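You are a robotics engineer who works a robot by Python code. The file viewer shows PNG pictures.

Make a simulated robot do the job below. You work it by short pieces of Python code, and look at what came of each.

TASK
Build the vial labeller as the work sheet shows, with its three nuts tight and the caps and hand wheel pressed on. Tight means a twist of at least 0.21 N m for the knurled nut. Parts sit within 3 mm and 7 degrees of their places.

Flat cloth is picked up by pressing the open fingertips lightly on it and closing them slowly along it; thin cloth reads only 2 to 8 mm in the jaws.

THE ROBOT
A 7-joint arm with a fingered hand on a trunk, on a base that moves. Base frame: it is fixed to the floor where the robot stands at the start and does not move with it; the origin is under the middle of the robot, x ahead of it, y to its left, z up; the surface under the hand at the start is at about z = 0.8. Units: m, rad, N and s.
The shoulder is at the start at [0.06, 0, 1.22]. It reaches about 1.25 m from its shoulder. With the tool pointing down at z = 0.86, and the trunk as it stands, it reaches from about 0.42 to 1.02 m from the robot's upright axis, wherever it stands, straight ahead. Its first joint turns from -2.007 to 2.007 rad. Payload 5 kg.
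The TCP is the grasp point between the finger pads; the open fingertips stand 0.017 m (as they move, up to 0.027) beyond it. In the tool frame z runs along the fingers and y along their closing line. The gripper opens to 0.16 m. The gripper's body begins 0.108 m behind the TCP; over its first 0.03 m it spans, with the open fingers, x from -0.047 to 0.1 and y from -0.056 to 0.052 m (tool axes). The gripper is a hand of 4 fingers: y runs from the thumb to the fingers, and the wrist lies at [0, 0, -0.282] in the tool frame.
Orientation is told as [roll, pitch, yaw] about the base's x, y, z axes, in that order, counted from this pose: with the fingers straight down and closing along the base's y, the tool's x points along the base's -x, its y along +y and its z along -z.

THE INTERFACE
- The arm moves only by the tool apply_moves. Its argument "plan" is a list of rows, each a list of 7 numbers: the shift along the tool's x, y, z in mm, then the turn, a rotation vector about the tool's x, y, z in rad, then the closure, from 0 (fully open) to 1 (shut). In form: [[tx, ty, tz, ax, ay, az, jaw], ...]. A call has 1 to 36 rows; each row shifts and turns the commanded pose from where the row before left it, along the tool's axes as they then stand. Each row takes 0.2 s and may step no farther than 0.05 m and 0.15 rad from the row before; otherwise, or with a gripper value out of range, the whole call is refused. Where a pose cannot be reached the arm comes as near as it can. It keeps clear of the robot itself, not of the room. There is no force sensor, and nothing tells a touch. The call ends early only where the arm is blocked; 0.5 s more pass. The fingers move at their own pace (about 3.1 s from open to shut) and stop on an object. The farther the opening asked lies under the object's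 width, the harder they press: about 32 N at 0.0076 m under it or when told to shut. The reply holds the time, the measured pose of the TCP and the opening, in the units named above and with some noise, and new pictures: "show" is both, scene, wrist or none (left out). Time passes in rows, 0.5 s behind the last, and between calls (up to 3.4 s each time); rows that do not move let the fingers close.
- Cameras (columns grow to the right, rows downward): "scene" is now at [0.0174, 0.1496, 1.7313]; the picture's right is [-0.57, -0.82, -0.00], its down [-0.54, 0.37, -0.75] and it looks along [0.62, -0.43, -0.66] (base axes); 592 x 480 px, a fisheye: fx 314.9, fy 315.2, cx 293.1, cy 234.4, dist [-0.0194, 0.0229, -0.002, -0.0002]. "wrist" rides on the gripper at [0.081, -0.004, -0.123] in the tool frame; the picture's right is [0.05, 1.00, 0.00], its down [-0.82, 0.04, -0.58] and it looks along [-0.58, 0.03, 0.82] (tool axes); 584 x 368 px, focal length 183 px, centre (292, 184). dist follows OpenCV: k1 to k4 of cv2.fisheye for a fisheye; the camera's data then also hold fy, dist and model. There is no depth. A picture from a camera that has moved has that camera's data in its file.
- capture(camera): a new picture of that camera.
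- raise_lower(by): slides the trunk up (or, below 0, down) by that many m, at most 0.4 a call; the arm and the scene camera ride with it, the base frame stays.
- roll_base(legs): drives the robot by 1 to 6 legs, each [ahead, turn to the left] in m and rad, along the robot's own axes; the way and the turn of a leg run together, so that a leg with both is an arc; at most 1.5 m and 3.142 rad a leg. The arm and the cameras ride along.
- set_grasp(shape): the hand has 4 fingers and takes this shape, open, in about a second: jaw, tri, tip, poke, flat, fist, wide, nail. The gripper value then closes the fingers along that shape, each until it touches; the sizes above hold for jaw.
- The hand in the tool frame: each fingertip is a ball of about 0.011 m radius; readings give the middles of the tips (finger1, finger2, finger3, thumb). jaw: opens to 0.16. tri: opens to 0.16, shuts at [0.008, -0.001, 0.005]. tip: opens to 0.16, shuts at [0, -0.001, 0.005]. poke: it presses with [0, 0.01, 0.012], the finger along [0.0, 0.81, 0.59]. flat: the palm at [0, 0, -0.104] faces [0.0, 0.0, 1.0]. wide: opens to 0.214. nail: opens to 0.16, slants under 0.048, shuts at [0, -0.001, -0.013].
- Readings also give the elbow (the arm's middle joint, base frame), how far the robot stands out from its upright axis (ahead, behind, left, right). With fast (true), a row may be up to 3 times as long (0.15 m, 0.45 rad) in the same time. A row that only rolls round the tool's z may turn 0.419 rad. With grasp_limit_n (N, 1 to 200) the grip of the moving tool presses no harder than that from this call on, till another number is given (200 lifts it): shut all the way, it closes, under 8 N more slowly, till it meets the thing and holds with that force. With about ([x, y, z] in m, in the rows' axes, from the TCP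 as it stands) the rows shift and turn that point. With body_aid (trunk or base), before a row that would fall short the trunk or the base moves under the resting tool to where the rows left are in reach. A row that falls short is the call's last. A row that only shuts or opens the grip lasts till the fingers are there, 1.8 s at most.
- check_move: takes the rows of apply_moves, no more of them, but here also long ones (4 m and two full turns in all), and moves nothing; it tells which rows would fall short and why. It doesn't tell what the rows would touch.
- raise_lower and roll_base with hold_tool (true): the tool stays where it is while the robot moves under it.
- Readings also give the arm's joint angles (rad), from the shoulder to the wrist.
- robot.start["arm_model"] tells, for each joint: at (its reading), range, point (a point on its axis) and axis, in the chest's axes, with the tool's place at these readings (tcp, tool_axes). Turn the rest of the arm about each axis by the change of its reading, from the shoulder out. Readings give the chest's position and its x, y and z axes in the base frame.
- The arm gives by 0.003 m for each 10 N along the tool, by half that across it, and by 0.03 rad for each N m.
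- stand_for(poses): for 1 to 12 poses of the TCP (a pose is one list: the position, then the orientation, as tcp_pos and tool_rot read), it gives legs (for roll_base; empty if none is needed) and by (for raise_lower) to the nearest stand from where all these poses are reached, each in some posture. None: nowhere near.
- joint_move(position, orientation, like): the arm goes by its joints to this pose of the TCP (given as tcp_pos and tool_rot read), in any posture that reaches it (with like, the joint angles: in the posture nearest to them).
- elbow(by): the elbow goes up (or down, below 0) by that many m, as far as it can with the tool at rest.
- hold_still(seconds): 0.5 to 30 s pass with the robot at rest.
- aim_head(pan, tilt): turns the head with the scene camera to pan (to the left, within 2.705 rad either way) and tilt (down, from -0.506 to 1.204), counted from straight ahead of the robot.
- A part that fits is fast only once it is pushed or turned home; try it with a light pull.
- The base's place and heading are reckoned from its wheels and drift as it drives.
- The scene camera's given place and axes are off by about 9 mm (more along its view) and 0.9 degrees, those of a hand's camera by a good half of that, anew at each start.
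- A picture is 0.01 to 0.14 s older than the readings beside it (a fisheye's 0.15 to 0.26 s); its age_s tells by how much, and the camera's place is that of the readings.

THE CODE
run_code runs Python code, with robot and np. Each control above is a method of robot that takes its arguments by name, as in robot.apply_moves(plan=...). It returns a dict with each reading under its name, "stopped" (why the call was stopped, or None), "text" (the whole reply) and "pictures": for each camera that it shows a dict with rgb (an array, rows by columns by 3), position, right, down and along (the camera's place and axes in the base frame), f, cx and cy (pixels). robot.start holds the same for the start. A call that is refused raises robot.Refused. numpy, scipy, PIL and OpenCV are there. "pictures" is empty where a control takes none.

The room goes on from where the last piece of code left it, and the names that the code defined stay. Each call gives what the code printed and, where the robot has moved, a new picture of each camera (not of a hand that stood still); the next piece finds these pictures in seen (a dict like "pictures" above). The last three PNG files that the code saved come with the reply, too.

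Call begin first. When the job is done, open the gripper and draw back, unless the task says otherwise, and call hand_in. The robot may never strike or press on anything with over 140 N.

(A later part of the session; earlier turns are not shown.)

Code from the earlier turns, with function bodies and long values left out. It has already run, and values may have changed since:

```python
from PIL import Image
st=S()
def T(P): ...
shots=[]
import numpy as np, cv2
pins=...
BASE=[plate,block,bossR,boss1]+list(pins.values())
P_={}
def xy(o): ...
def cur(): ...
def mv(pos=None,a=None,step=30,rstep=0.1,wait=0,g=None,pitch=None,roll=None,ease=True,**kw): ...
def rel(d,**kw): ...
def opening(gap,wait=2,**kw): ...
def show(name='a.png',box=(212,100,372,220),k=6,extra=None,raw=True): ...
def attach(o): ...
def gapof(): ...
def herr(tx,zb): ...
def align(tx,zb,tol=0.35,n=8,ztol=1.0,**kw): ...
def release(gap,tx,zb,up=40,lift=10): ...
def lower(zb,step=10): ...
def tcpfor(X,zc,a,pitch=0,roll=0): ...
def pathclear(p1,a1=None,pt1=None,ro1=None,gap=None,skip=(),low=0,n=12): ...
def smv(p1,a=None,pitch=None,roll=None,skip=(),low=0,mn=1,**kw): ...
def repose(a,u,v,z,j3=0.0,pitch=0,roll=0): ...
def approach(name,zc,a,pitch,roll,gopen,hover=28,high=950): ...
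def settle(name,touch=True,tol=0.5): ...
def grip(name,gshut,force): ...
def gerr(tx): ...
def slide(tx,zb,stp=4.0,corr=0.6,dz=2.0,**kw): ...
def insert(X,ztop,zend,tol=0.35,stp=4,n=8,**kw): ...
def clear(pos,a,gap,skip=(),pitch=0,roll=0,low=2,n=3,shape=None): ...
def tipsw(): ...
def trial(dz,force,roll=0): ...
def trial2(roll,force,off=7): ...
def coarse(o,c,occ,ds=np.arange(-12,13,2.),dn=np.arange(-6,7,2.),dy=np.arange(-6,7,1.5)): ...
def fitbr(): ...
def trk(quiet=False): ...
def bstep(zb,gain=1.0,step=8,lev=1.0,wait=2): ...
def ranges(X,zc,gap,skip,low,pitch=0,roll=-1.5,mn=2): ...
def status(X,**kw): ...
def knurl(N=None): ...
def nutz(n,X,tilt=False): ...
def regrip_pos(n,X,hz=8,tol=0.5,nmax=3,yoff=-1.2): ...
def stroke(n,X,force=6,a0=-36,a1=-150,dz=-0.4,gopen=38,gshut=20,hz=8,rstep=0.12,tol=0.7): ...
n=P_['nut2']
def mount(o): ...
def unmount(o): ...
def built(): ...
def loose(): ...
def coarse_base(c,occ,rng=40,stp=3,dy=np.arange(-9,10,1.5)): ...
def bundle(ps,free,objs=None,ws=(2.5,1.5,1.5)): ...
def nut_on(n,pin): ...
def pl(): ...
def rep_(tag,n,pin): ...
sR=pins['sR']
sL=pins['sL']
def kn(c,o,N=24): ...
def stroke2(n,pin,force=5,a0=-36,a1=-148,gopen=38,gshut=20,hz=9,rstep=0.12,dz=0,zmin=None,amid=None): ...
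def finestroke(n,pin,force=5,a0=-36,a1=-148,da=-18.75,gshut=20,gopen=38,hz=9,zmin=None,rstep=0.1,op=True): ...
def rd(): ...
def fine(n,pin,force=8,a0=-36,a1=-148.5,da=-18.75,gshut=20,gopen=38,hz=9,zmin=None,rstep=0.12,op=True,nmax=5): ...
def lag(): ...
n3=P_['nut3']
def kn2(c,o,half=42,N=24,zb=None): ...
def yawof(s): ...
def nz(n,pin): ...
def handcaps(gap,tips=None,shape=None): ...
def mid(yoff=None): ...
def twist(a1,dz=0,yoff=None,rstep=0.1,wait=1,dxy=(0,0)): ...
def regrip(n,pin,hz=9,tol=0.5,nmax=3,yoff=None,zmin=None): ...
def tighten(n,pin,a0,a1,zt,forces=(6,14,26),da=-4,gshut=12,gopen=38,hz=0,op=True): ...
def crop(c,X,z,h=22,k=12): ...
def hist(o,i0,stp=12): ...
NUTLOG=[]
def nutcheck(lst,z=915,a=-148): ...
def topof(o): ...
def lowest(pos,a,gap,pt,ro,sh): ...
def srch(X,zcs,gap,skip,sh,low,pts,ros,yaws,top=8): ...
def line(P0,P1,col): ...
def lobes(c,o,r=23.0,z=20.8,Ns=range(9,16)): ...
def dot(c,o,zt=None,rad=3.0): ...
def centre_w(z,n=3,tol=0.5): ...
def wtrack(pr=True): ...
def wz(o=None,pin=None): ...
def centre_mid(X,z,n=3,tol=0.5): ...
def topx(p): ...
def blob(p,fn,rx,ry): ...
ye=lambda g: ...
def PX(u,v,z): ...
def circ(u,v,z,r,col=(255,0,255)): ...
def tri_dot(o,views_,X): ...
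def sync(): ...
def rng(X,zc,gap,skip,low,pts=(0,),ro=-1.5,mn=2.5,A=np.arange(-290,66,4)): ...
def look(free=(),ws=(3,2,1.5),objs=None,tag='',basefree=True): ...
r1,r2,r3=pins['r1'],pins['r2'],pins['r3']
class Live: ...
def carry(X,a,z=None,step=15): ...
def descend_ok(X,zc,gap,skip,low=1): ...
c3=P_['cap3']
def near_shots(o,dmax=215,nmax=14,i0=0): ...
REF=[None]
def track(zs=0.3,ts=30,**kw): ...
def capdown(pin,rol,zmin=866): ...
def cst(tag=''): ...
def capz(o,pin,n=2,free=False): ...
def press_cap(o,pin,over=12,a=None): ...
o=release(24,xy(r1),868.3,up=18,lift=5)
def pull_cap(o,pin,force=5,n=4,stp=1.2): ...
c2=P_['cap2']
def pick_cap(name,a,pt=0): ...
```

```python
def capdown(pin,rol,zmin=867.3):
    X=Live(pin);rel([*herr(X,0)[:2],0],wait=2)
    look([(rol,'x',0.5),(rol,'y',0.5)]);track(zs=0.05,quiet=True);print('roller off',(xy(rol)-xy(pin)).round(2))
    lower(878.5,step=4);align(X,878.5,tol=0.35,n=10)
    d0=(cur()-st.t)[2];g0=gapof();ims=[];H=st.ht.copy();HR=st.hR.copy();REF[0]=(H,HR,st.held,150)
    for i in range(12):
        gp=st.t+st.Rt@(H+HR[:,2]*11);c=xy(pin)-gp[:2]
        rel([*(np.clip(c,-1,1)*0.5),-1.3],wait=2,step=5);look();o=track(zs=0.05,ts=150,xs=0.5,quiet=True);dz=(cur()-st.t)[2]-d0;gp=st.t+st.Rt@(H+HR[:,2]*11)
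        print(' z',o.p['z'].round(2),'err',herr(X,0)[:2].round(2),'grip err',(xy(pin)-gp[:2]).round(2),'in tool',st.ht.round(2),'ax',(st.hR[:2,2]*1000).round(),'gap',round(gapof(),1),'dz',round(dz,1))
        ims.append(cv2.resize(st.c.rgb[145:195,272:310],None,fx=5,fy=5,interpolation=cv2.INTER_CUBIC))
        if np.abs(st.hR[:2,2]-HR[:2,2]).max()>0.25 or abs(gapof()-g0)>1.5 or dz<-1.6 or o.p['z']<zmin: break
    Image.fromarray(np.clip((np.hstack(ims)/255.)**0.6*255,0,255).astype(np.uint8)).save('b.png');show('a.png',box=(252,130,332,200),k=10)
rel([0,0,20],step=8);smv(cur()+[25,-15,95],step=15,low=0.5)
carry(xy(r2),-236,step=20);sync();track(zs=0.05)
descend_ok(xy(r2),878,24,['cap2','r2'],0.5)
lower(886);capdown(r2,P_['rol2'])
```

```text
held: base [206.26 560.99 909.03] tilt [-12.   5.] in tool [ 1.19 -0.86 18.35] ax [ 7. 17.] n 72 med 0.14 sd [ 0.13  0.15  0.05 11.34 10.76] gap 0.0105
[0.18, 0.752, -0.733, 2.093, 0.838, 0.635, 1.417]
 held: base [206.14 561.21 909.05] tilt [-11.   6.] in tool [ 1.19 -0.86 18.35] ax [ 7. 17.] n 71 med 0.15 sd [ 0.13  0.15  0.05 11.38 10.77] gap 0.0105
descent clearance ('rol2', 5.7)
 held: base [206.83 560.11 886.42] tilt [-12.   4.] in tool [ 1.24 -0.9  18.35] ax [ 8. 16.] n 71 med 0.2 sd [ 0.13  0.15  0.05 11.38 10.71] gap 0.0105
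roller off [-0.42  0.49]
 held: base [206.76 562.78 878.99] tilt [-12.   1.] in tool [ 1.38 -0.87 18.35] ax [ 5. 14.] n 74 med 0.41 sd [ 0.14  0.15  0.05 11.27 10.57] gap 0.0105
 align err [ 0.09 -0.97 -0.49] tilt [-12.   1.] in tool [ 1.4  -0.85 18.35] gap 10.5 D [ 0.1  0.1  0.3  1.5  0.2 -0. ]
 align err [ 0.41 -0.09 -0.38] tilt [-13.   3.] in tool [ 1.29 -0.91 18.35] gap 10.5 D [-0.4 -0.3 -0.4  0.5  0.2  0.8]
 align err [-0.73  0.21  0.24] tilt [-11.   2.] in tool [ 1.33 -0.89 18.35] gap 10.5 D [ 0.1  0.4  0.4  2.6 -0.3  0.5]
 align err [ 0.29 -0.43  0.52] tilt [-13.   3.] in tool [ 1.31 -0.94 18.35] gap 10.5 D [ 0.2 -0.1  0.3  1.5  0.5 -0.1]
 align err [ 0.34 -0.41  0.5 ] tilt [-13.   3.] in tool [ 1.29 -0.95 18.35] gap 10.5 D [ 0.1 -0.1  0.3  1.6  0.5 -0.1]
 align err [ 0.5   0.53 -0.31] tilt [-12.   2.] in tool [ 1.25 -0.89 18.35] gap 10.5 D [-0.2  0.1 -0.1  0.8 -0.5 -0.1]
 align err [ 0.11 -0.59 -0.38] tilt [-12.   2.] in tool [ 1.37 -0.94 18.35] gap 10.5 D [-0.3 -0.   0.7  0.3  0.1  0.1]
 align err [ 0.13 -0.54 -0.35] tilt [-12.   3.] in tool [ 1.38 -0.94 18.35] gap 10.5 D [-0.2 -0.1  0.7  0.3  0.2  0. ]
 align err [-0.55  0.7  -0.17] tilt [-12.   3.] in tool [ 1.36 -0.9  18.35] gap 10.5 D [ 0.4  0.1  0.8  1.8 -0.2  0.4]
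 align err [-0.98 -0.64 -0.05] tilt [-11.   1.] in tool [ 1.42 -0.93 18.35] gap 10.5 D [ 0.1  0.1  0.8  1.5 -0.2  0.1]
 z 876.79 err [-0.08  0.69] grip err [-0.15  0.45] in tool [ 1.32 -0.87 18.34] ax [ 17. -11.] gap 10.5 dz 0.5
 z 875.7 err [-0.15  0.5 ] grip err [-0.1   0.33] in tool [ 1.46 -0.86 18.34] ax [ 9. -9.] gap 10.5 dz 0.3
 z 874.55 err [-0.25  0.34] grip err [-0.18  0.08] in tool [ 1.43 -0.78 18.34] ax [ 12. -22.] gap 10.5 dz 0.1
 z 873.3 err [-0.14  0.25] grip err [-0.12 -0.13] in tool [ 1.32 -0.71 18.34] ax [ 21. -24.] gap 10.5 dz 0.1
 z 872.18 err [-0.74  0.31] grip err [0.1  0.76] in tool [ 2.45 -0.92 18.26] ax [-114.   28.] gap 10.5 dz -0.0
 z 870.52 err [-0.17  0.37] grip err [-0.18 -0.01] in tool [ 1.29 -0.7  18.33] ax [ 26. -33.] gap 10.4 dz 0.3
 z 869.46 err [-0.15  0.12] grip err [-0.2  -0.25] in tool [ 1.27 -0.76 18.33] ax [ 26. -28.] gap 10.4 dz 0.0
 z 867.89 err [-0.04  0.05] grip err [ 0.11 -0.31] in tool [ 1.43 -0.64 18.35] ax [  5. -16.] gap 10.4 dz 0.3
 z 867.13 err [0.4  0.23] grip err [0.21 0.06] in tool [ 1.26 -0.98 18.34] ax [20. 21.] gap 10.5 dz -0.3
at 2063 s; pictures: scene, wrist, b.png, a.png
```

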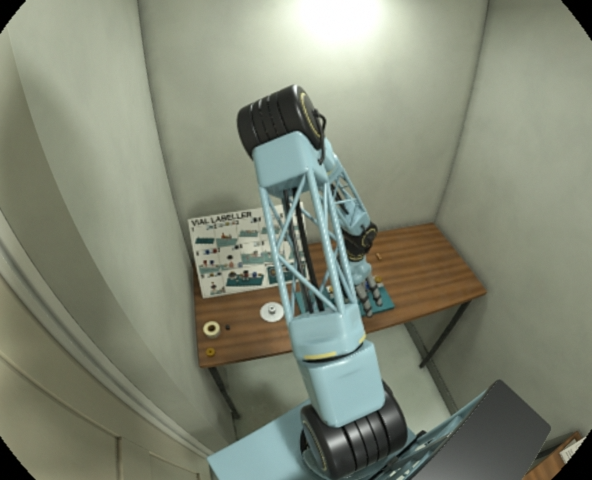

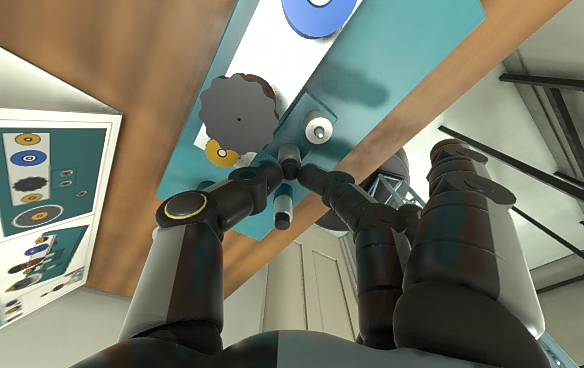

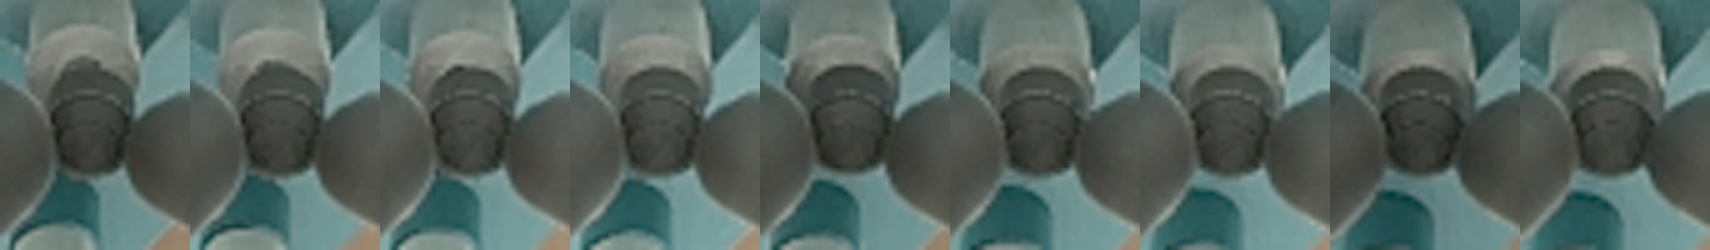

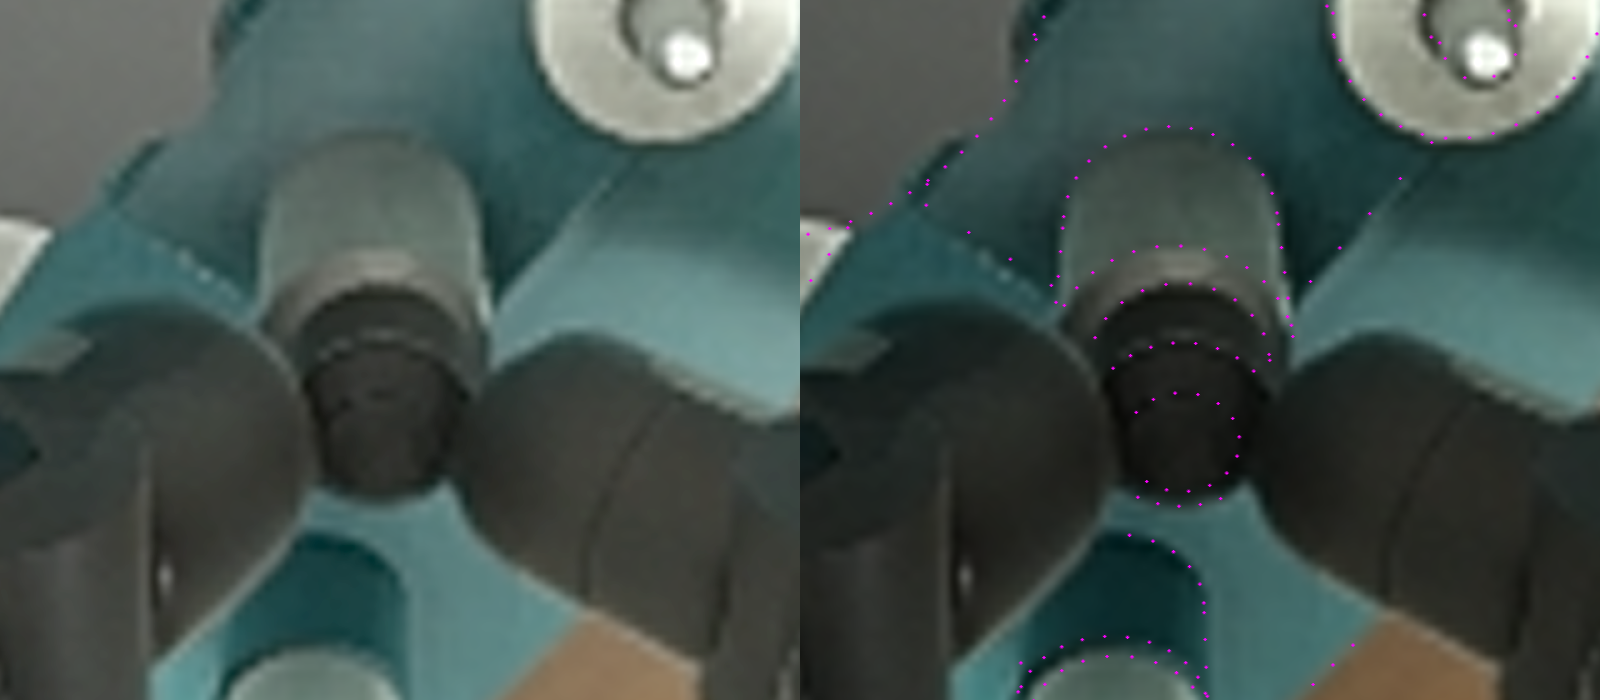

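```python
o=release(23,xy(r2),867.3,up=18,lift=5);mount(o);REF[0]=None;print('before',capz(c2,r2));sync()
print(clear(tcpfor(xy(r2),887,st.yaw),st.yaw,4,['cap2','r2'],0,0,2))
press_cap(c2,r2,over=13)
print('after',capz(c2,r2));show('a.png',box=(252,120,332,190),k=10)
print(clear(tcpfor(xy(r2),877,st.yaw,0,-1.5),st.yaw,26,['cap2','r2'],0,-1.5,1))
pull_cap(c2,r2)
```

```text
before [np.float64(867.84), np.float64(867.85)]
[('rol2', 8.9), ('wheel', 13.4), ('rol3', 18.9)]
centre [-0.17 -0.62 -0.14]
  mid [0.2 0.4 9.5] dz -1.6 tips [ 9.6  6.  -8.4  3.5] plate [215.4 580.2] -6.2 q 0.24
  mid [-0.2  0.9  7.8] dz -2.9 tips [ 9.6  6.  -8.4  4. ] plate [215.3 580.2] -6.1 q 0.26
  mid [-0.1  0.8  7.2] dz -5.3 tips [ 9.6  6.  -8.4  4. ] plate [215.3 580.1] -5.5 q 0.25
  mid [-0.3  1.2  6.6] dz -7.7 tips [10.8  5.6 -8.6  2.8] plate [215.3 580. ] -5.1 q 0.24
  mid [-0.3  1.3  6.2] dz -10.3 tips [10.8  5.6 -8.6  2.8] plate [215.4 580. ] -4.7 q 0.25
after [np.float64(867.7), np.float64(867.72)]
[('rol2', 5.8), ('wheel', 9.2), ('rol3', 12.6)]
centre [-0.58  0.44  0.36]
 gap 12.0 [np.float64(867.51)]
  hand up -0.0 dz 0.0 cap z [np.float64(867.52)] gap 12.0 plate [215.4 580.2] -5.3 q 0.27
  hand up 0.8 dz 0.4 cap z [np.float64(867.45)] gap 11.299999999999999 plate [215.4 580.2] -5.1 q 0.28
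  hand up 1.6 dz 0.8 cap z [np.float64(867.58)] gap 11.2 plate [215.3 580.1] -5.0 q 0.27
  hand up 4.3 dz -0.7 cap z [np.float64(867.46)] gap 10.9 plate [215.2 580.2] -5.0 q 0.27
  hand up 5.3 dz -0.5 cap z [np.float64(867.66)] gap 10.3 plate [215.2 580.3] -4.8 q 0.27
at 2092 s; pictures: scene, wrist, a.png, b.png
```

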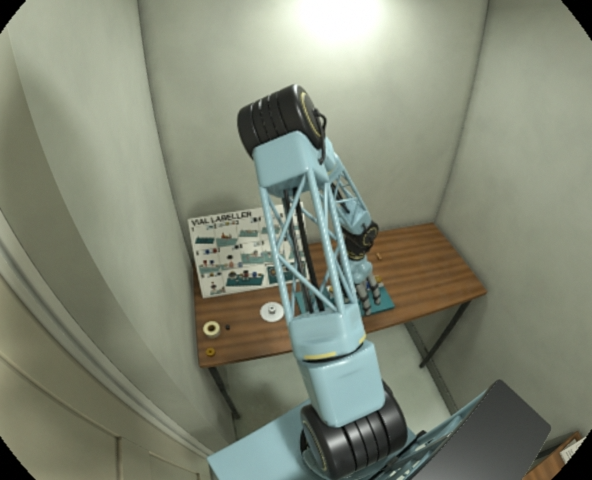

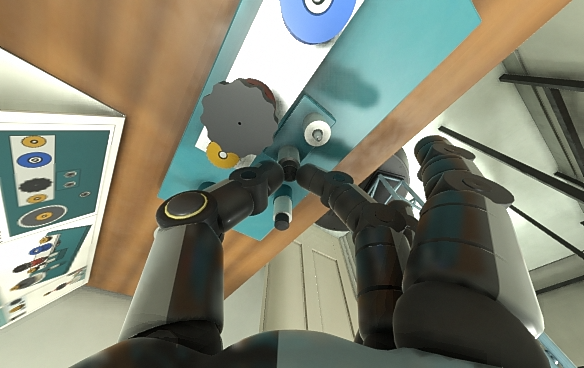

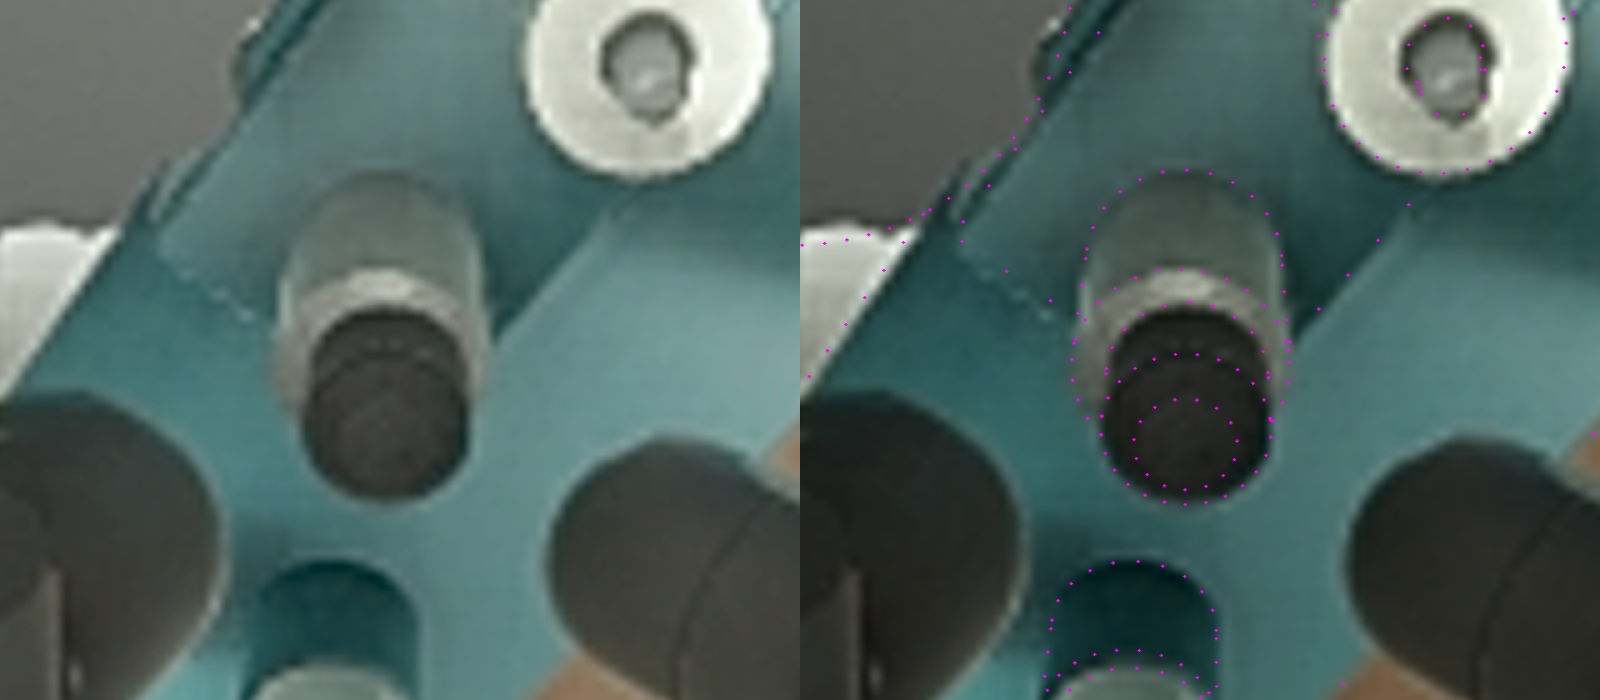

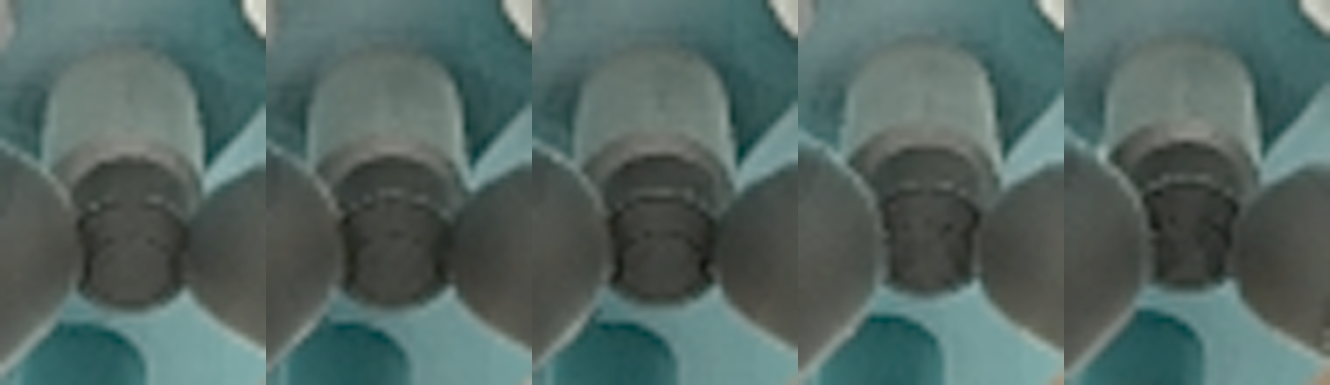

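```python
opening(25,wait=2);rel([0,0,15],step=8);sync();smv([*cur()[:2],958],step=20)
c1=P_['cap1']
for a in range(-120,-45,8): print(a,clear(tcpfor(xy(c1),813.6,a,0,-1.5),a,25,['cap1'],0,-1.5,0.5,n=4))
smv([150,570,962],a=-90,step=25);smv([-100,560,955],a=-66,step=25,wait=2)
look([(o,k,2) for o in (c1,P_['roll'],P_['nut1'],P_['reeld']) for k in 'xy']);print([(o.name,xy(o).round(1)) for o in (c1,P_['roll'],P_['nut1'],P_['reeld'])],st.r['joint angles']);sync()
```

```text
-120 [('roll', 6.5), ('table', 16.5), ('wall', 26.3), ('sheet', 26.8)]
-112 [('roll', 10.2), ('table', 16.5), ('wall', 21.5), ('sheet', 23.5)]
-104 [('roll', 13.6), ('table', 16.5), ('wall', 18.3), ('sheet', 22.3)]
-96 [('table', 16.5), ('wall', 16.7), ('roll', 17.0), ('sheet', 23.3)]
-88 [('table', 16.5), ('wall', 16.8), ('roll', 20.2), ('sheet', 24.6)]
-80 [('table', 16.5), ('wall', 18.6), ('roll', 18.7), ('sheet', 22.5)]
-72 [('roll', 15.5), ('table', 16.5), ('wall', 21.9), ('sheet', 22.6)]
-64 [('roll', 12.3), ('table', 16.5), ('sheet', 24.9), ('wall', 26.8)]
-56 [('roll', 8.8), ('table', 16.5), ('wall', 18.2), ('sheet', 29.2)]
-48 [('roll', 4.5), ('wall', 7.2), ('table', 16.5), ('sheet', 35.6)]
[('cap1', array([-216.2,  571.5])), ('roll', array([-271.4,  568. ])), ('nut1', array([-284.5,  481.7])), ('reeld', array([-51.4, 605.7]))] [0.173, 0.496, -0.042, 2.217, 0.072, 0.401, -0.323]
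at 2105 s; pictures: scene, wrist
```

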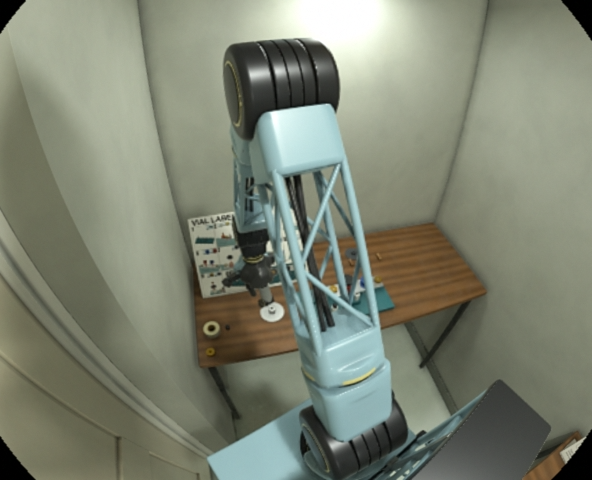

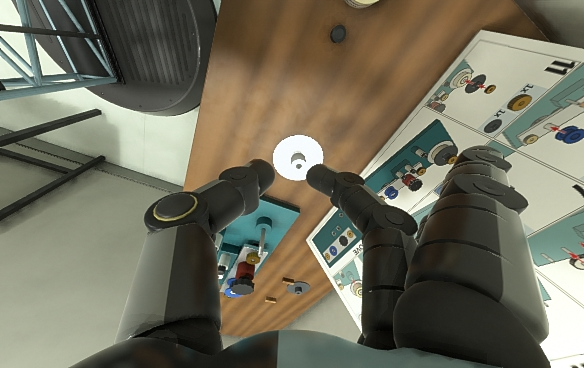

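```python
pick_cap('cap1',-70)
print(T(st.r['elbow']).round(2))
for a in (-160,-146,-130,20,34,48): print(a,clear(tcpfor(xy(r3),877,a,0,-1.5),a,26,['cap1','r3'],0,-1.5,1))
```

```text
clear [('roll', 14.5), ('table', 16.5), ('sheet', 22.8)]
 centre err [-0.73 -1.39 -0.42] D [-0.4  0.2  0.5  1.1  0.2  1.5] n 730 part [-216.62  571.29]
 centre err [-0.27 -0.04 -0.27] D [ 0.1 -0.6  0.   1.1 -0.2  1. ] n 736 part [-216.69  571.3 ]
 centre err [-0.37 -0.96  0.07] D [-0.1 -0.5  0.5  1.6  0.1  0.8] n 792 part [-216.71  571.32]
 centre err [-0.06 -0.02  0.18] D [ 0.4 -0.1  0.6  2.  -0.2  0.5] n 796 part [-216.76  571.25]
 before closing: mid [-216.64  571.08  814.78] [-216.74  571.34] cmd-true [-0.1 -0.6 -1.7]
 gap 13.899999999999999 [-0.05 -1.06 17.46]
 held: base [-216.86  570.54  805.6 ] tilt [-5.  0.] in tool [ 0.09 -0.94 17.46] ax [ 1. 35.] n 97 med 0.16 sd [0.08 0.08 0.05 9.46 9.28] gap 0.0134
 held: base [-216.98  570.63  807.3 ] tilt [-4.  3.] in tool [ 0.13 -0.88 17.47] ax [-2. 33.] n 106 med 0.15 sd [0.08 0.07 0.05 8.79 9.1 ] gap 0.0134
[-0.17  0.41  1.54]
-160 [('cap2', -3.1), ('rol2', 1.0), ('r2', 2.6)]
-146 [('cap2', 2.4), ('rol2', 4.5), ('rol3', 6.0)]
-130 [('rol3', 6.0), ('cap2', 9.3), ('rol2', 10.2)]
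20 [('cap2', -2.8), ('rol2', 1.9), ('r2', 4.3)]
34 [('cap3', -2.0), ('cap2', 3.2), ('r1', 4.7)]
48 [('rol3', 6.1), ('cap2', 9.5), ('rol2', 10.1)]
at 2119 s; pictures: scene, wrist, a.png
```

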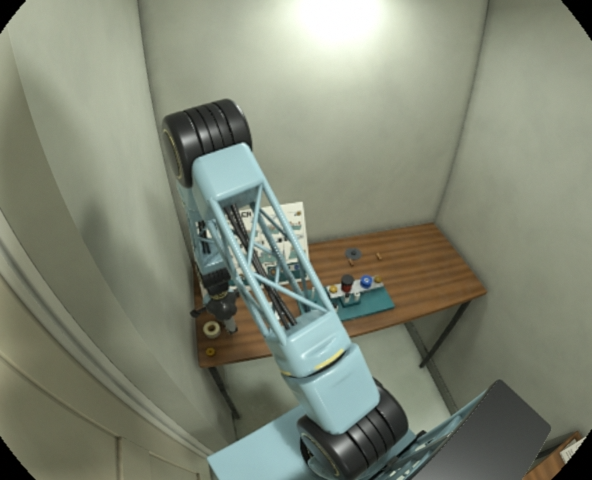

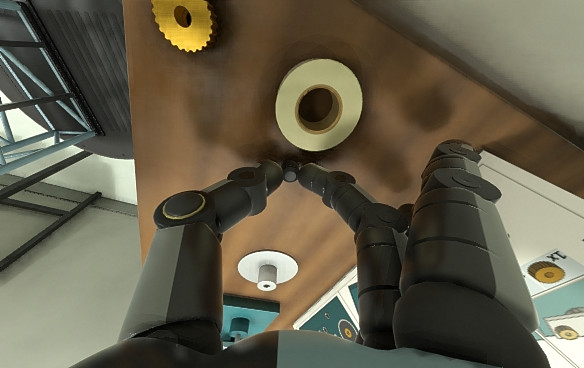

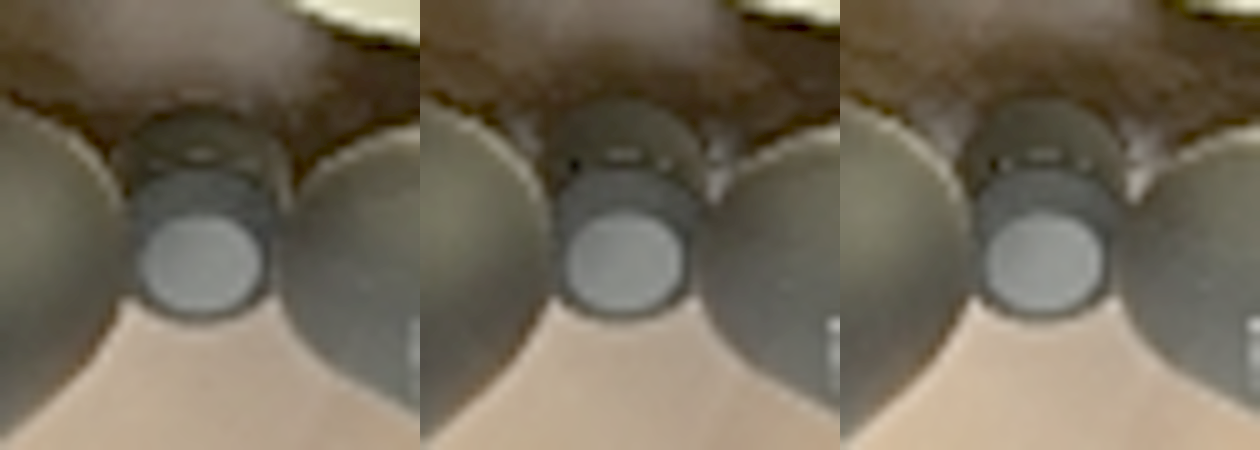

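```python
rel([0,0,20],step=8);smv([*cur()[:2],930],step=15,low=0.5);smv([-50,570,932],step=20,low=0.5)
carry(xy(r3),-128,step=20);sync();track(zs=0.05)
descend_ok(xy(r3),877,25,['cap1','r3'],1)
lower(886);capdown(r3,P_['rol3'],zmin=867.6)
```

```text
held: base [245.69 556.76 907.76] tilt [-9.  7.] in tool [ 0.06 -1.01 17.47] ax [ 8. 35.] n 101 med 0.22 sd [0.09 0.11 0.05 9.79 9.53] gap 0.0133
[0.642, 0.628, -0.251, 2.082, 0.351, 0.443, -0.127]
 held: base [245.78 556.69 907.77] tilt [-9.  7.] in tool [ 0.06 -1.01 17.46] ax [ 8. 35.] n 99 med 0.21 sd [0.1  0.11 0.05 9.82 9.61] gap 0.0133
descent clearance ('rol3', 5.7)
 held: base [246.38 557.63 887.  ] tilt [-8.  6.] in tool [ 0.01 -1.01 17.46] ax [ 8. 34.] n 98 med 0.25 sd [ 0.1   0.11  0.05 10.    9.76] gap 0.0133
roller off [ 0.8  -0.22]
 held: base [244.84 561.25 878.94] tilt [-7.  9.] in tool [ 0.19 -1.02 17.46] ax [ 4. 35.] n 105 med 0.2 sd [0.09 0.11 0.05 9.72 9.56] gap 0.0133
 align err [ 0.65  0.44 -0.44] tilt [-6.  9.] in tool [ 0.2  -1.01 17.46] gap 13.299999999999999 D [ 0.8  0.4  0.4 -1.6  3.3 -0.4]
 align err [0.77 0.39 0.69] tilt [-8.  8.] in tool [ 0.31 -1.12 17.46] gap 13.5 D [ 1.   0.1  0.7 -0.9  2.8 -0.8]
 align err [-0.62 -0.43 -0.14] tilt [-6.  6.] in tool [ 0.26 -1.08 17.46] gap 13.5 D [ 1.1  0.3  0.1 -0.8  2.8 -0.7]
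 align err [0.44 0.02 0.06] tilt [-6.  6.] in tool [ 0.29 -1.06 17.46] gap 13.5 D [ 0.7  0.1  0.  -0.5  3.1 -1.2]
 align err [0.38 0.04 0.18] tilt [-10.   7.] in tool [ 0.25 -1.13 17.46] gap 13.5 D [ 0.7  0.1  0.1 -0.7  3.  -1.2]
 align err [0.4  0.01 0.2 ] tilt [-9.  8.] in tool [ 0.28 -1.12 17.46] gap 13.5 D [ 0.8  0.1  0.1 -0.6  3.1 -1. ]
 align err [ 0.2  -1.14  0.37] tilt [-5.  8.] in tool [ 0.35 -1.07 17.46] gap 13.5 D [ 1.2 -0.3  0.1 -1.5  3.6 -1.3]
 align err [-0.78  0.05 -0.41] tilt [-7.  4.] in tool [ 0.22 -1.1  17.46] gap 13.5 D [ 0.6 -0.   0.9 -1.7  3.3 -1.1]
 align err [ 0.33 -0.3  -0.22] tilt [-7.  5.] in tool [ 0.24 -1.12 17.46] gap 13.5 D [ 1.3  0.2  0.4 -1.2  3.9 -0.9]
 align err [-0.68  0.94 -0.05] tilt [-9.  4.] in tool [ 0.21 -1.13 17.46] gap 13.5 D [ 1.2  0.1  1.  -0.6  3.  -1.4]
 z 877.3 err [0.34 0.68] grip err [0.24 0.55] in tool [ 0.24 -1.19 17.46] ax [15. 47.] gap 13.5 dz -0.1
 z 875.54 err [-0.16  0.09] grip err [-0.19 -0.08] in tool [ 0.13 -1.17 17.46] ax [27. 47.] gap 13.5 dz 0.4
 z 874.37 err [ 0.12 -0.11] grip err [-0.2  -0.18] in tool [ 0.43 -1.27 17.46] ax [ 5. 50.] gap 13.5 dz 0.3
 z 873.21 err [ 0.08 -0.3 ] grip err [-0.25 -0.27] in tool [ 0.51 -1.2  17.46] ax [-3. 46.] gap 13.0 dz 0.1
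 z 872.02 err [ 0.57 -0.69] grip err [ 0.54 -0.62] in tool [ 0.29 -0.99 17.47] ax [11. 29.] gap 13.0 dz 0.0
 z 870.93 err [ 0.6  -0.46] grip err [-0.17  0.32] in tool [ 1.31 -0.89 17.44] ax [-67.  25.] gap 13.0 dz -0.1
 z 869.34 err [ 0.68 -0.62] grip err [-0.24  0.13] in tool [ 1.41 -1.02 17.44] ax [-72.  28.] gap 13.0 dz 0.1
 z 868.27 err [-0.09 -0.37] grip err [-0.12 -0.12] in tool [ 0.4  -0.85 17.47] ax [1. 6.] gap 13.0 dz -0.1
 z 867.71 err [-0.21 -0.12] grip err [-0.01 -0.21] in tool [ 0.01 -0.97 17.46] ax [8. 5.] gap 13.3 dz -0.9
 z 867.43 err [-0.39  0.02] grip err [ 0.   -0.28] in tool [-0.27 -1.01 17.46] ax [8. 8.] gap 13.4 dz -1.9
at 2147 s; pictures: scene, wrist, b.png, a.png
```

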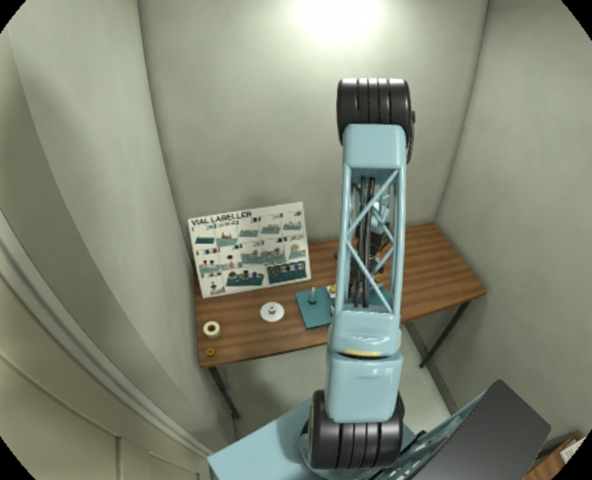

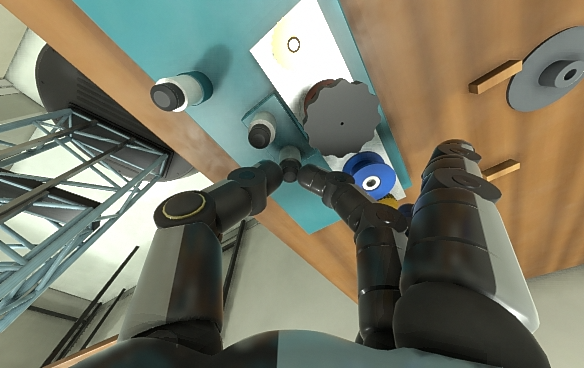

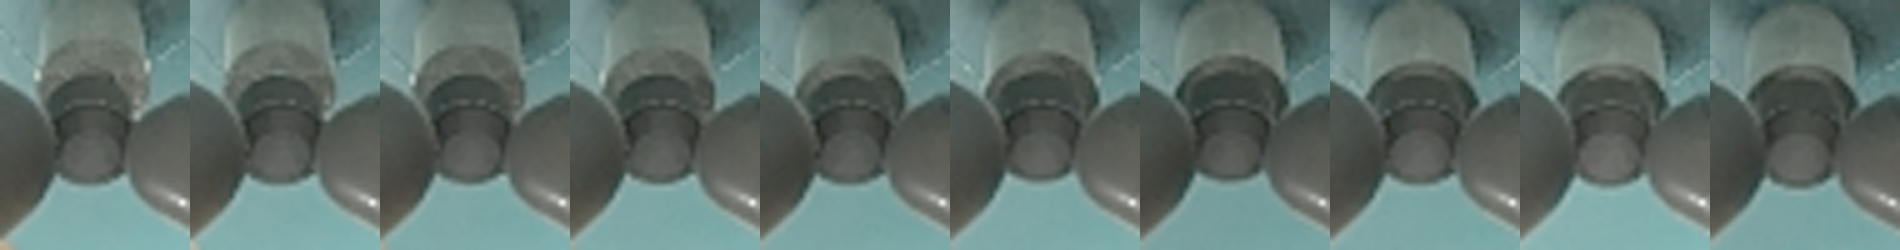

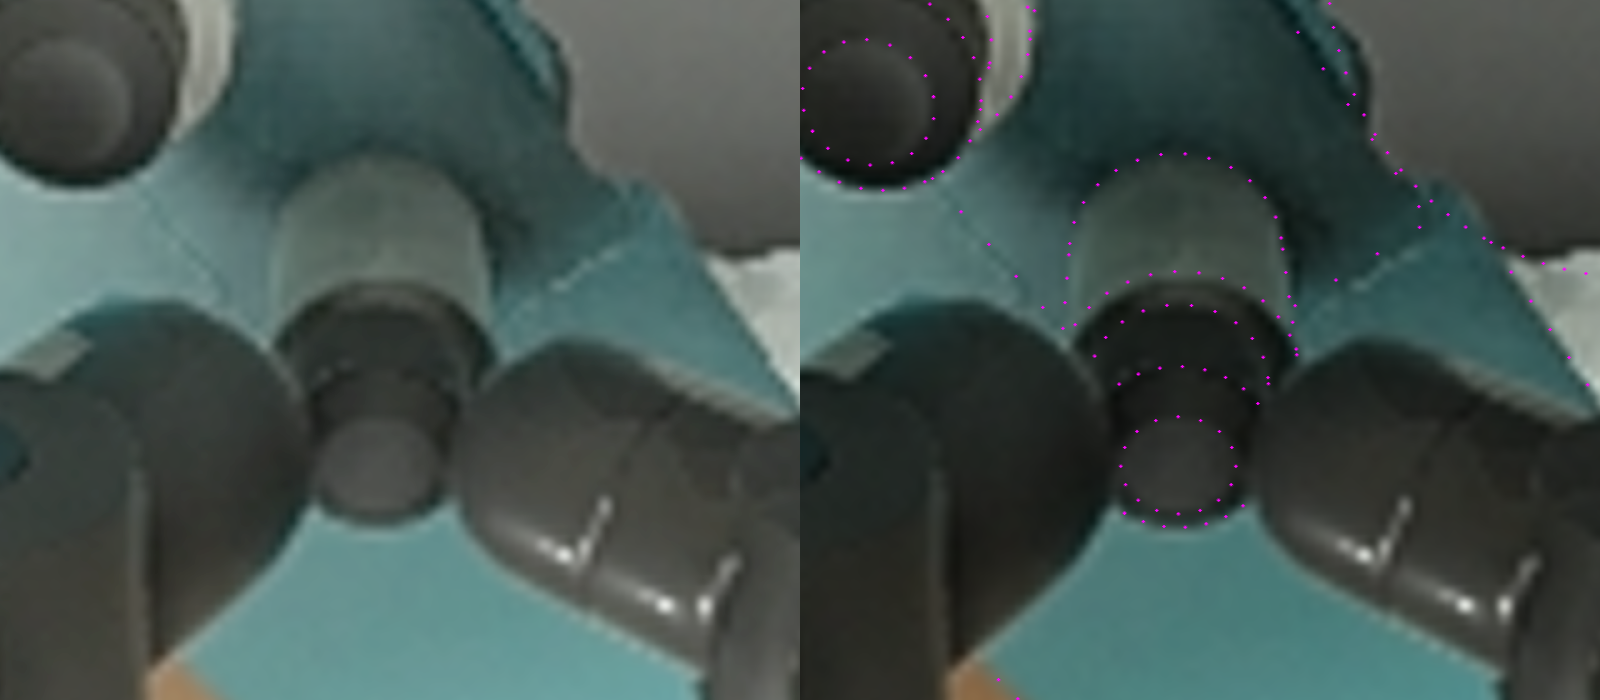

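```python
rel([0,0,1],wait=0)
o=release(23,xy(r3),867.8,up=18,lift=5);mount(o);REF[0]=None;print('before',capz(c1,r3));sync()
print(clear(tcpfor(xy(r3),887,st.yaw),st.yaw,4,['cap1','r3'],0,0,2))
press_cap(c1,r3,over=13)
print('after',capz(c1,r3));show('a.png',box=(252,120,332,190),k=10)
pull_cap(c1,r3)
opening(25,wait=2);rel([0,0,15],step=8);sync();smv([*cur()[:2],940],step=20);opening(40,wait=0)
zz=[n.p['z'],n3.p['z']];nutcheck([(n,sR),(n3,sL)],z=925);n.p['z'],n3.p['z']=zz
Image.fromarray(np.hstack([crop(shots[NUTLOG[i][3]]['cam'],xy(p),855.6,k=10) for i,p in ((0,sR),(-2,sR),(1,sL),(-1,sL))])).save('c.png')
```

```text
before [np.float64(868.2), np.float64(868.21)]
[('rol3', 9.3), ('blue', 10.2), ('wheel', 13.4)]
centre [-0.52  0.42  0.38]
  mid [-0.6  1.5  9. ] dz -0.5 tips [ 9.7  6.4 -8.5  4. ] plate [215.5 580.2] -5.4 q 0.24
  mid [-1.   0.9  7.9] dz -2.5 tips [ 9.5  5.6 -7.6  3.1] plate [215.6 580.1] -5.0 q 0.23
  mid [-1.1  0.9  7.6] dz -5.1 tips [ 9.5  5.6 -7.6  3.1] plate [215.7 580.1] -4.7 q 0.24
  mid [-1.1  0.9  7.5] dz -8.0 tips [ 9.5  5.6 -7.6  3.1] plate [215.7 580. ] -4.4 q 0.24
  mid [-1.1  0.9  7.4] dz -10.9 tips [ 9.5  5.6 -7.6  3.1] plate [215.8 580. ] -4.1 q 0.24
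after [np.float64(868.19), np.float64(868.21)]
centre [ 0.09 -0.8   0.12]
 gap 11.9 [np.float64(868.08)]
  hand up 0.0 dz -0.0 cap z [np.float64(868.08)] gap 11.9 plate [215.7 580.3] -5.1 q 0.28
  hand up 0.6 dz 0.6 cap z [np.float64(867.9)] gap 11.799999999999999 plate [215.6 580.2] -5.0 q 0.29
  hand up 2.1 dz 0.3 cap z [np.float64(867.98)] gap 11.299999999999999 plate [215.4 580.2] -5.2 q 0.29
  hand up 4.1 dz -0.5 cap z [np.float64(867.99)] gap 10.7 plate [215.4 580.1] -5.3 q 0.27
  hand up 5.4 dz -0.6 cap z [np.float64(868.01)] gap 9.9 plate [215.5 580.1] -5.4 q 0.27
nut2 2183.3 [[841.91, 2.38, 16.71, 2.42, 13.46], [841.7, 2.38, 14.7, 2.39, 12.13]] plate [215.4 579.9] -5.1 q 0.32
nut3 2185.6 [[840.29, 2.95, 19.45, 3.05, 14.16], [839.77, 2.88, 16.11, 3.1, 11.3]] plate [215.4 580. ] -4.0 q 0.24
at 2186 s; pictures: scene, wrist, a.png, b.png, c.png
```

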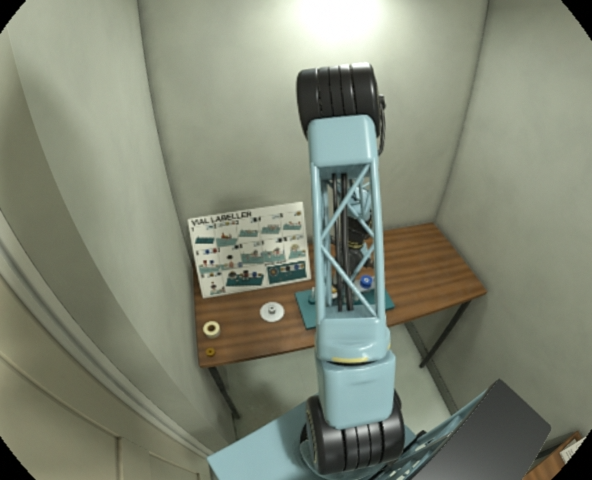

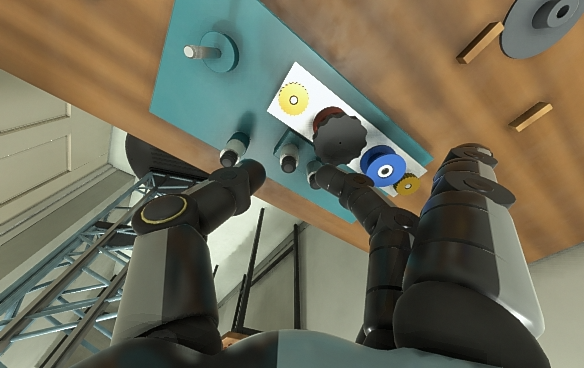

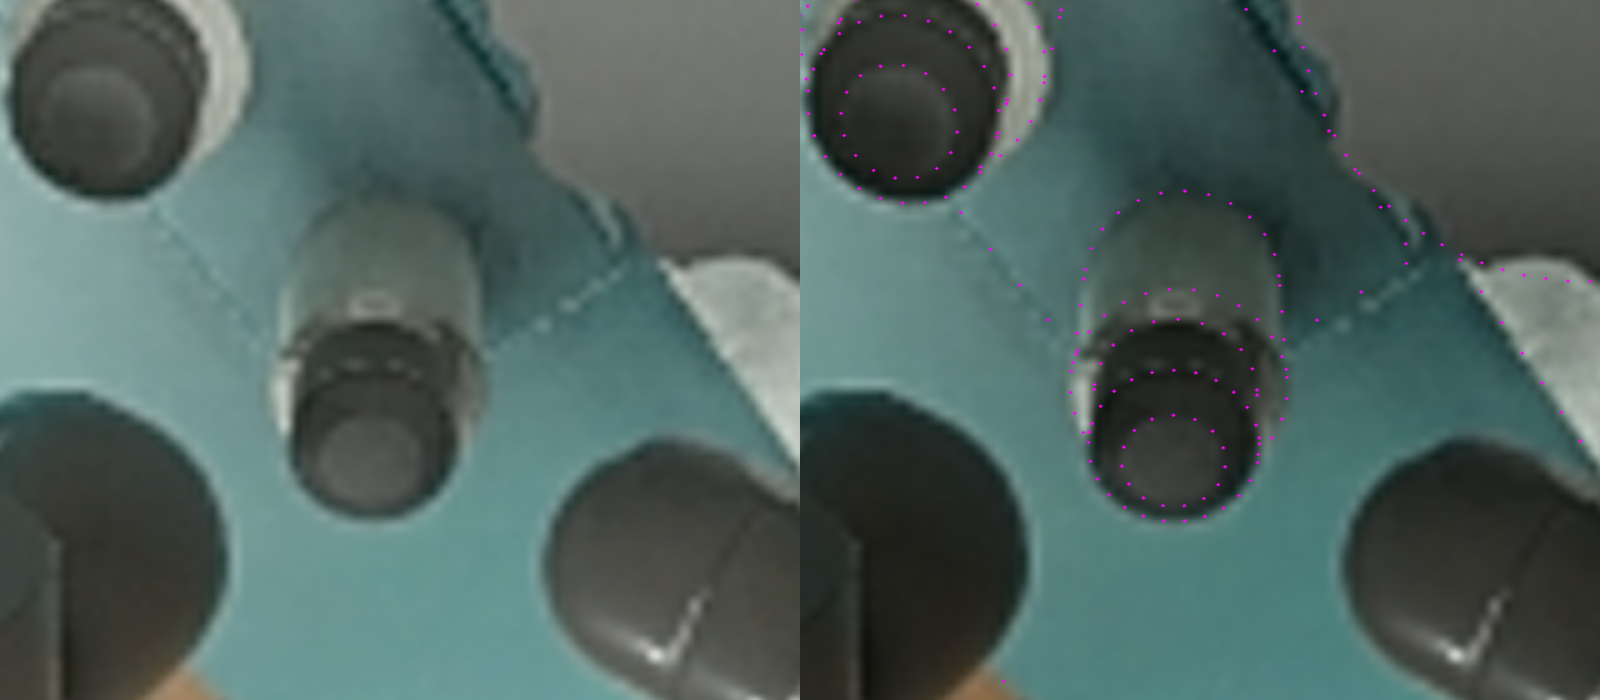

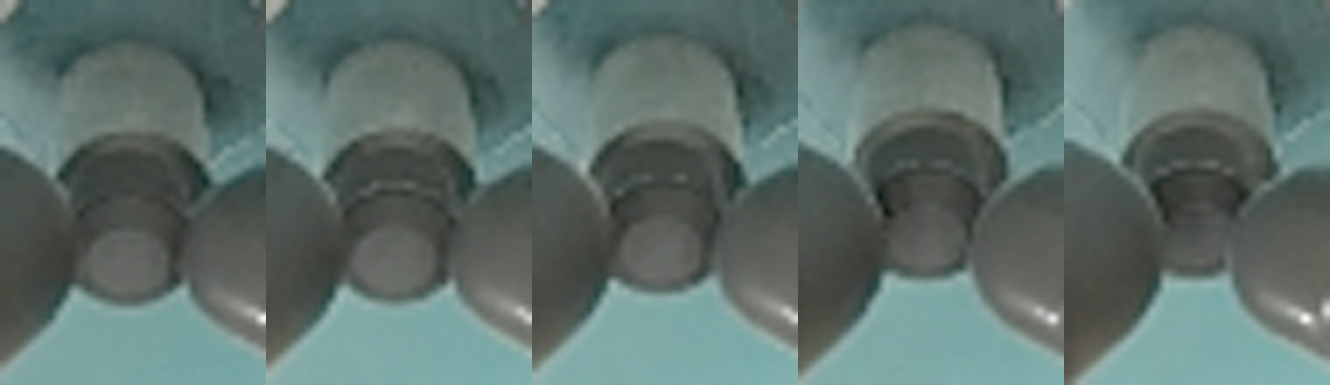

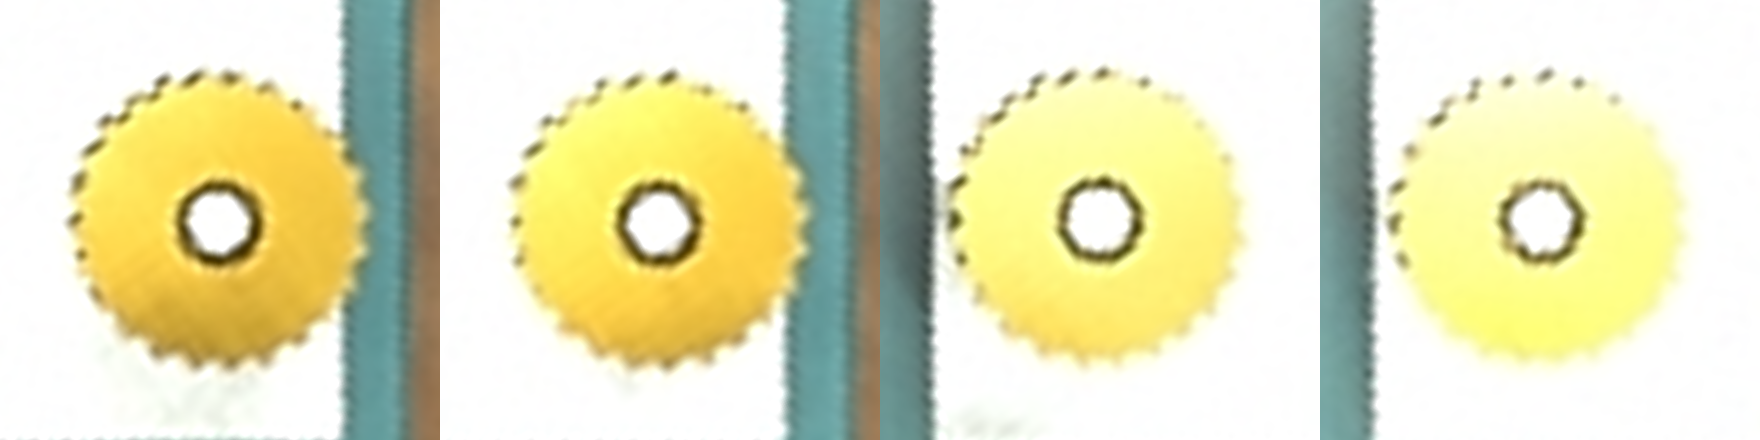

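```python
reel=pins['reel'];rd_=P_['reeld'];roll=P_['roll'];disc=P_['disc'];n1=P_['nut1']
print(rd_.p,roll.p,roll.secs,disc.p,[ (o.name,o.secs,o.p) for o in BASE if 'boss' in o.name],sep='\n')
print('pick reeld');rng(xy(rd_),819.5,35,['reeld'],1.5)
print('place reeld');rng(xy(reel),855.5,35,['reeld','reel'],1.5)
print('place roll');rng(xy(reel),856,66,['roll','reel'],1.5)
print('pick roll');rng(xy(roll),815,66,['roll'],1,pts=(-30,-20,-10,0,10,20,30),A=np.arange(-290,110,4))
```

```text
{'x': -51.38527266869888, 'y': 605.6711622798642, 'z': 801.6, 'tx': 0, 'ty': 0, 'yaw': 0.0, 'R': 42.22928566655696, 't': 2.5, 'r': 12.249338136373945, 'h': 24, 'ri': 4.565958127795051}
{'x': -271.3749383890059, 'y': 568.0208161180326, 'z': 801.6, 'tx': 0.0, 'ty': 0.0, 'yaw': 0.0, 'r': 28.084369071758438, 'h': 21.03675705318629, 'ri': 14.44618012480364}
[('cyl', 'r', 0, 'h', 'tsb'), ('hole', 'ri', 'h')]
{'x': 341.41131282084746, 'y': 810.560207561894, 'z': 801.6, 'tx': 0.0, 'ty': 0.0, 'yaw': 0.0, 'R': 35.68708889571178, 't': 2.6, 'r': 10.75773284774523, 'h': 16.3, 'ri': 4.453252296224319}
[('bossR', [('cyl', 'r', 1.2, 'h', 'tsb')], {'x': -118.7838904876332, 'y': 24.63654341801445, 'z': 0.0, 'tx': 0.0, 'ty': 0.0, 'yaw': 0.0, 'r': 15.487047956706736, 'h': 18.965377611249856}), ('boss1', [('cyl', 'r', 1.2, 'h', 'tsb')], {'x': -63.886067423156604, 'y': -50.127892743807095, 'z': 0.0, 'tx': 0.0, 'ty': 0.0, 'yaw': 0.0, 'r': 11.425107900793124, 'h': 21.765178073221005})]
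pick reeld
  pitch 0 [(-290, -234, 'best', -290, ('table', 13.0)), (-126, -126, 'best', -126, ('sheet', 3.6)), (-54, 62, 'best', -42, ('table', 13.0))]
place reeld
  pitch 0 [(-290, -266, 'best', -290, ('bossR', 11.2)), (-238, -234, 'best', -234, ('rol1', 8.0)), (-142, 62, 'best', -138, ('bossR', 11.3))]
place roll
  pitch 0 [(-290, -266, 'best', -290, ('bossR', 23.1)), (-238, -234, 'best', -234, ('rol1', 8.0)), (-142, 62, 'best', -126, ('bossR', 23.1))]
pick roll
  pitch -30 []
  pitch -20 []
  pitch -10 [(-282, -222, 'best', -278, ('table', 5.9)), (78, 106, 'best', 82, ('table', 5.9))]
  pitch 0 [(-278, -270, 'best', -278, ('wall', 10.2)), (-254, -238, 'best', -250, ('wall', 8.1)), (82, 90, 'best', 82, ('wall', 10.2)), (106, 106, 'best', 106, ('nut1', 4.9))]
  pitch 10 [(-138, -138, 'best', -138, ('wall', 3.4))]
  pitch 20 []
  pitch 30 []
at 2186 s; pictures: none, as the robot has not moved
```

```python
sync();smv([*cur()[:2],955],step=20);smv([60,590,958],a=25,step=25,wait=2);look([(rd_,'x',3),(rd_,'y',3)]);sync();print(xy(rd_))
approach('reeld',819.8,25,0,-1.5,36)
look([(rd_,k,1) for k in ('x','y','h','t','r')]);print(rd_.p)
settle('reeld',False)
grip('reeld',14,7)
show('a.png',box=(202,90,382,230),k=5)
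```

```text
[-51.5369 605.9815]
clear [('table', 22.7), ('plate', 51.0), ('bossR', 72.3)]
 centre err [ 1.31 -1.12 -0.82] D [ 0.7 -0.3  0.1  0.8 -0.1  0.1] n 638 part [-50.87 606.2 ]
 centre err [ 0.49 -0.11  0.46] D [ 0.5  0.3  0.8  1.5 -0.3  0.3] n 624 part [-50.9  606.17]
{'x': -50.91748375817071, 'y': 606.3699197043711, 'z': 801.6, 'tx': 0, 'ty': 0, 'yaw': 0.0, 'R': 42.22928566655696, 't': 1.0794656486479366, 'r': 12.7084305592211, 'h': 24.147699590104565, 'ri': 4.565958127795051}
 centre err [-0.15  0.08 -0.07] D [ 0.7 -0.1 -0.1  0.1  0.1  0.5] n 599 part [-50.9  606.55]
 before closing: mid [-50.75 606.48 819.88] [-50.9  606.56] cmd-true [ 0.4 -1.5 -0.1]
 gap 0.0199 [[30.0, 99.0, 4.0], [0.0, 20.0, 6.0], [-30.0, 98.0, 2.0], [-0.0, -22.0, 4.0]]
 held: base [-50.8  606.55 801.63] tilt [5. 0.] in tool [ 0.05 -0.53 23.23] ax [-3. 31.] n 550 med 0.13 sd [0.04 0.03 0.04 1.7  2.03] gap 0.0199
 held: base [-50.86 607.1  806.69] tilt [14. -4.] in tool [ 0.03 -0.57 23.21] ax [ 2. 39.] n 551 med 0.12 sd [0.04 0.03 0.04 1.73 2.07] gap 0.0199
at 2205 s; pictures: scene, wrist, a.png
```

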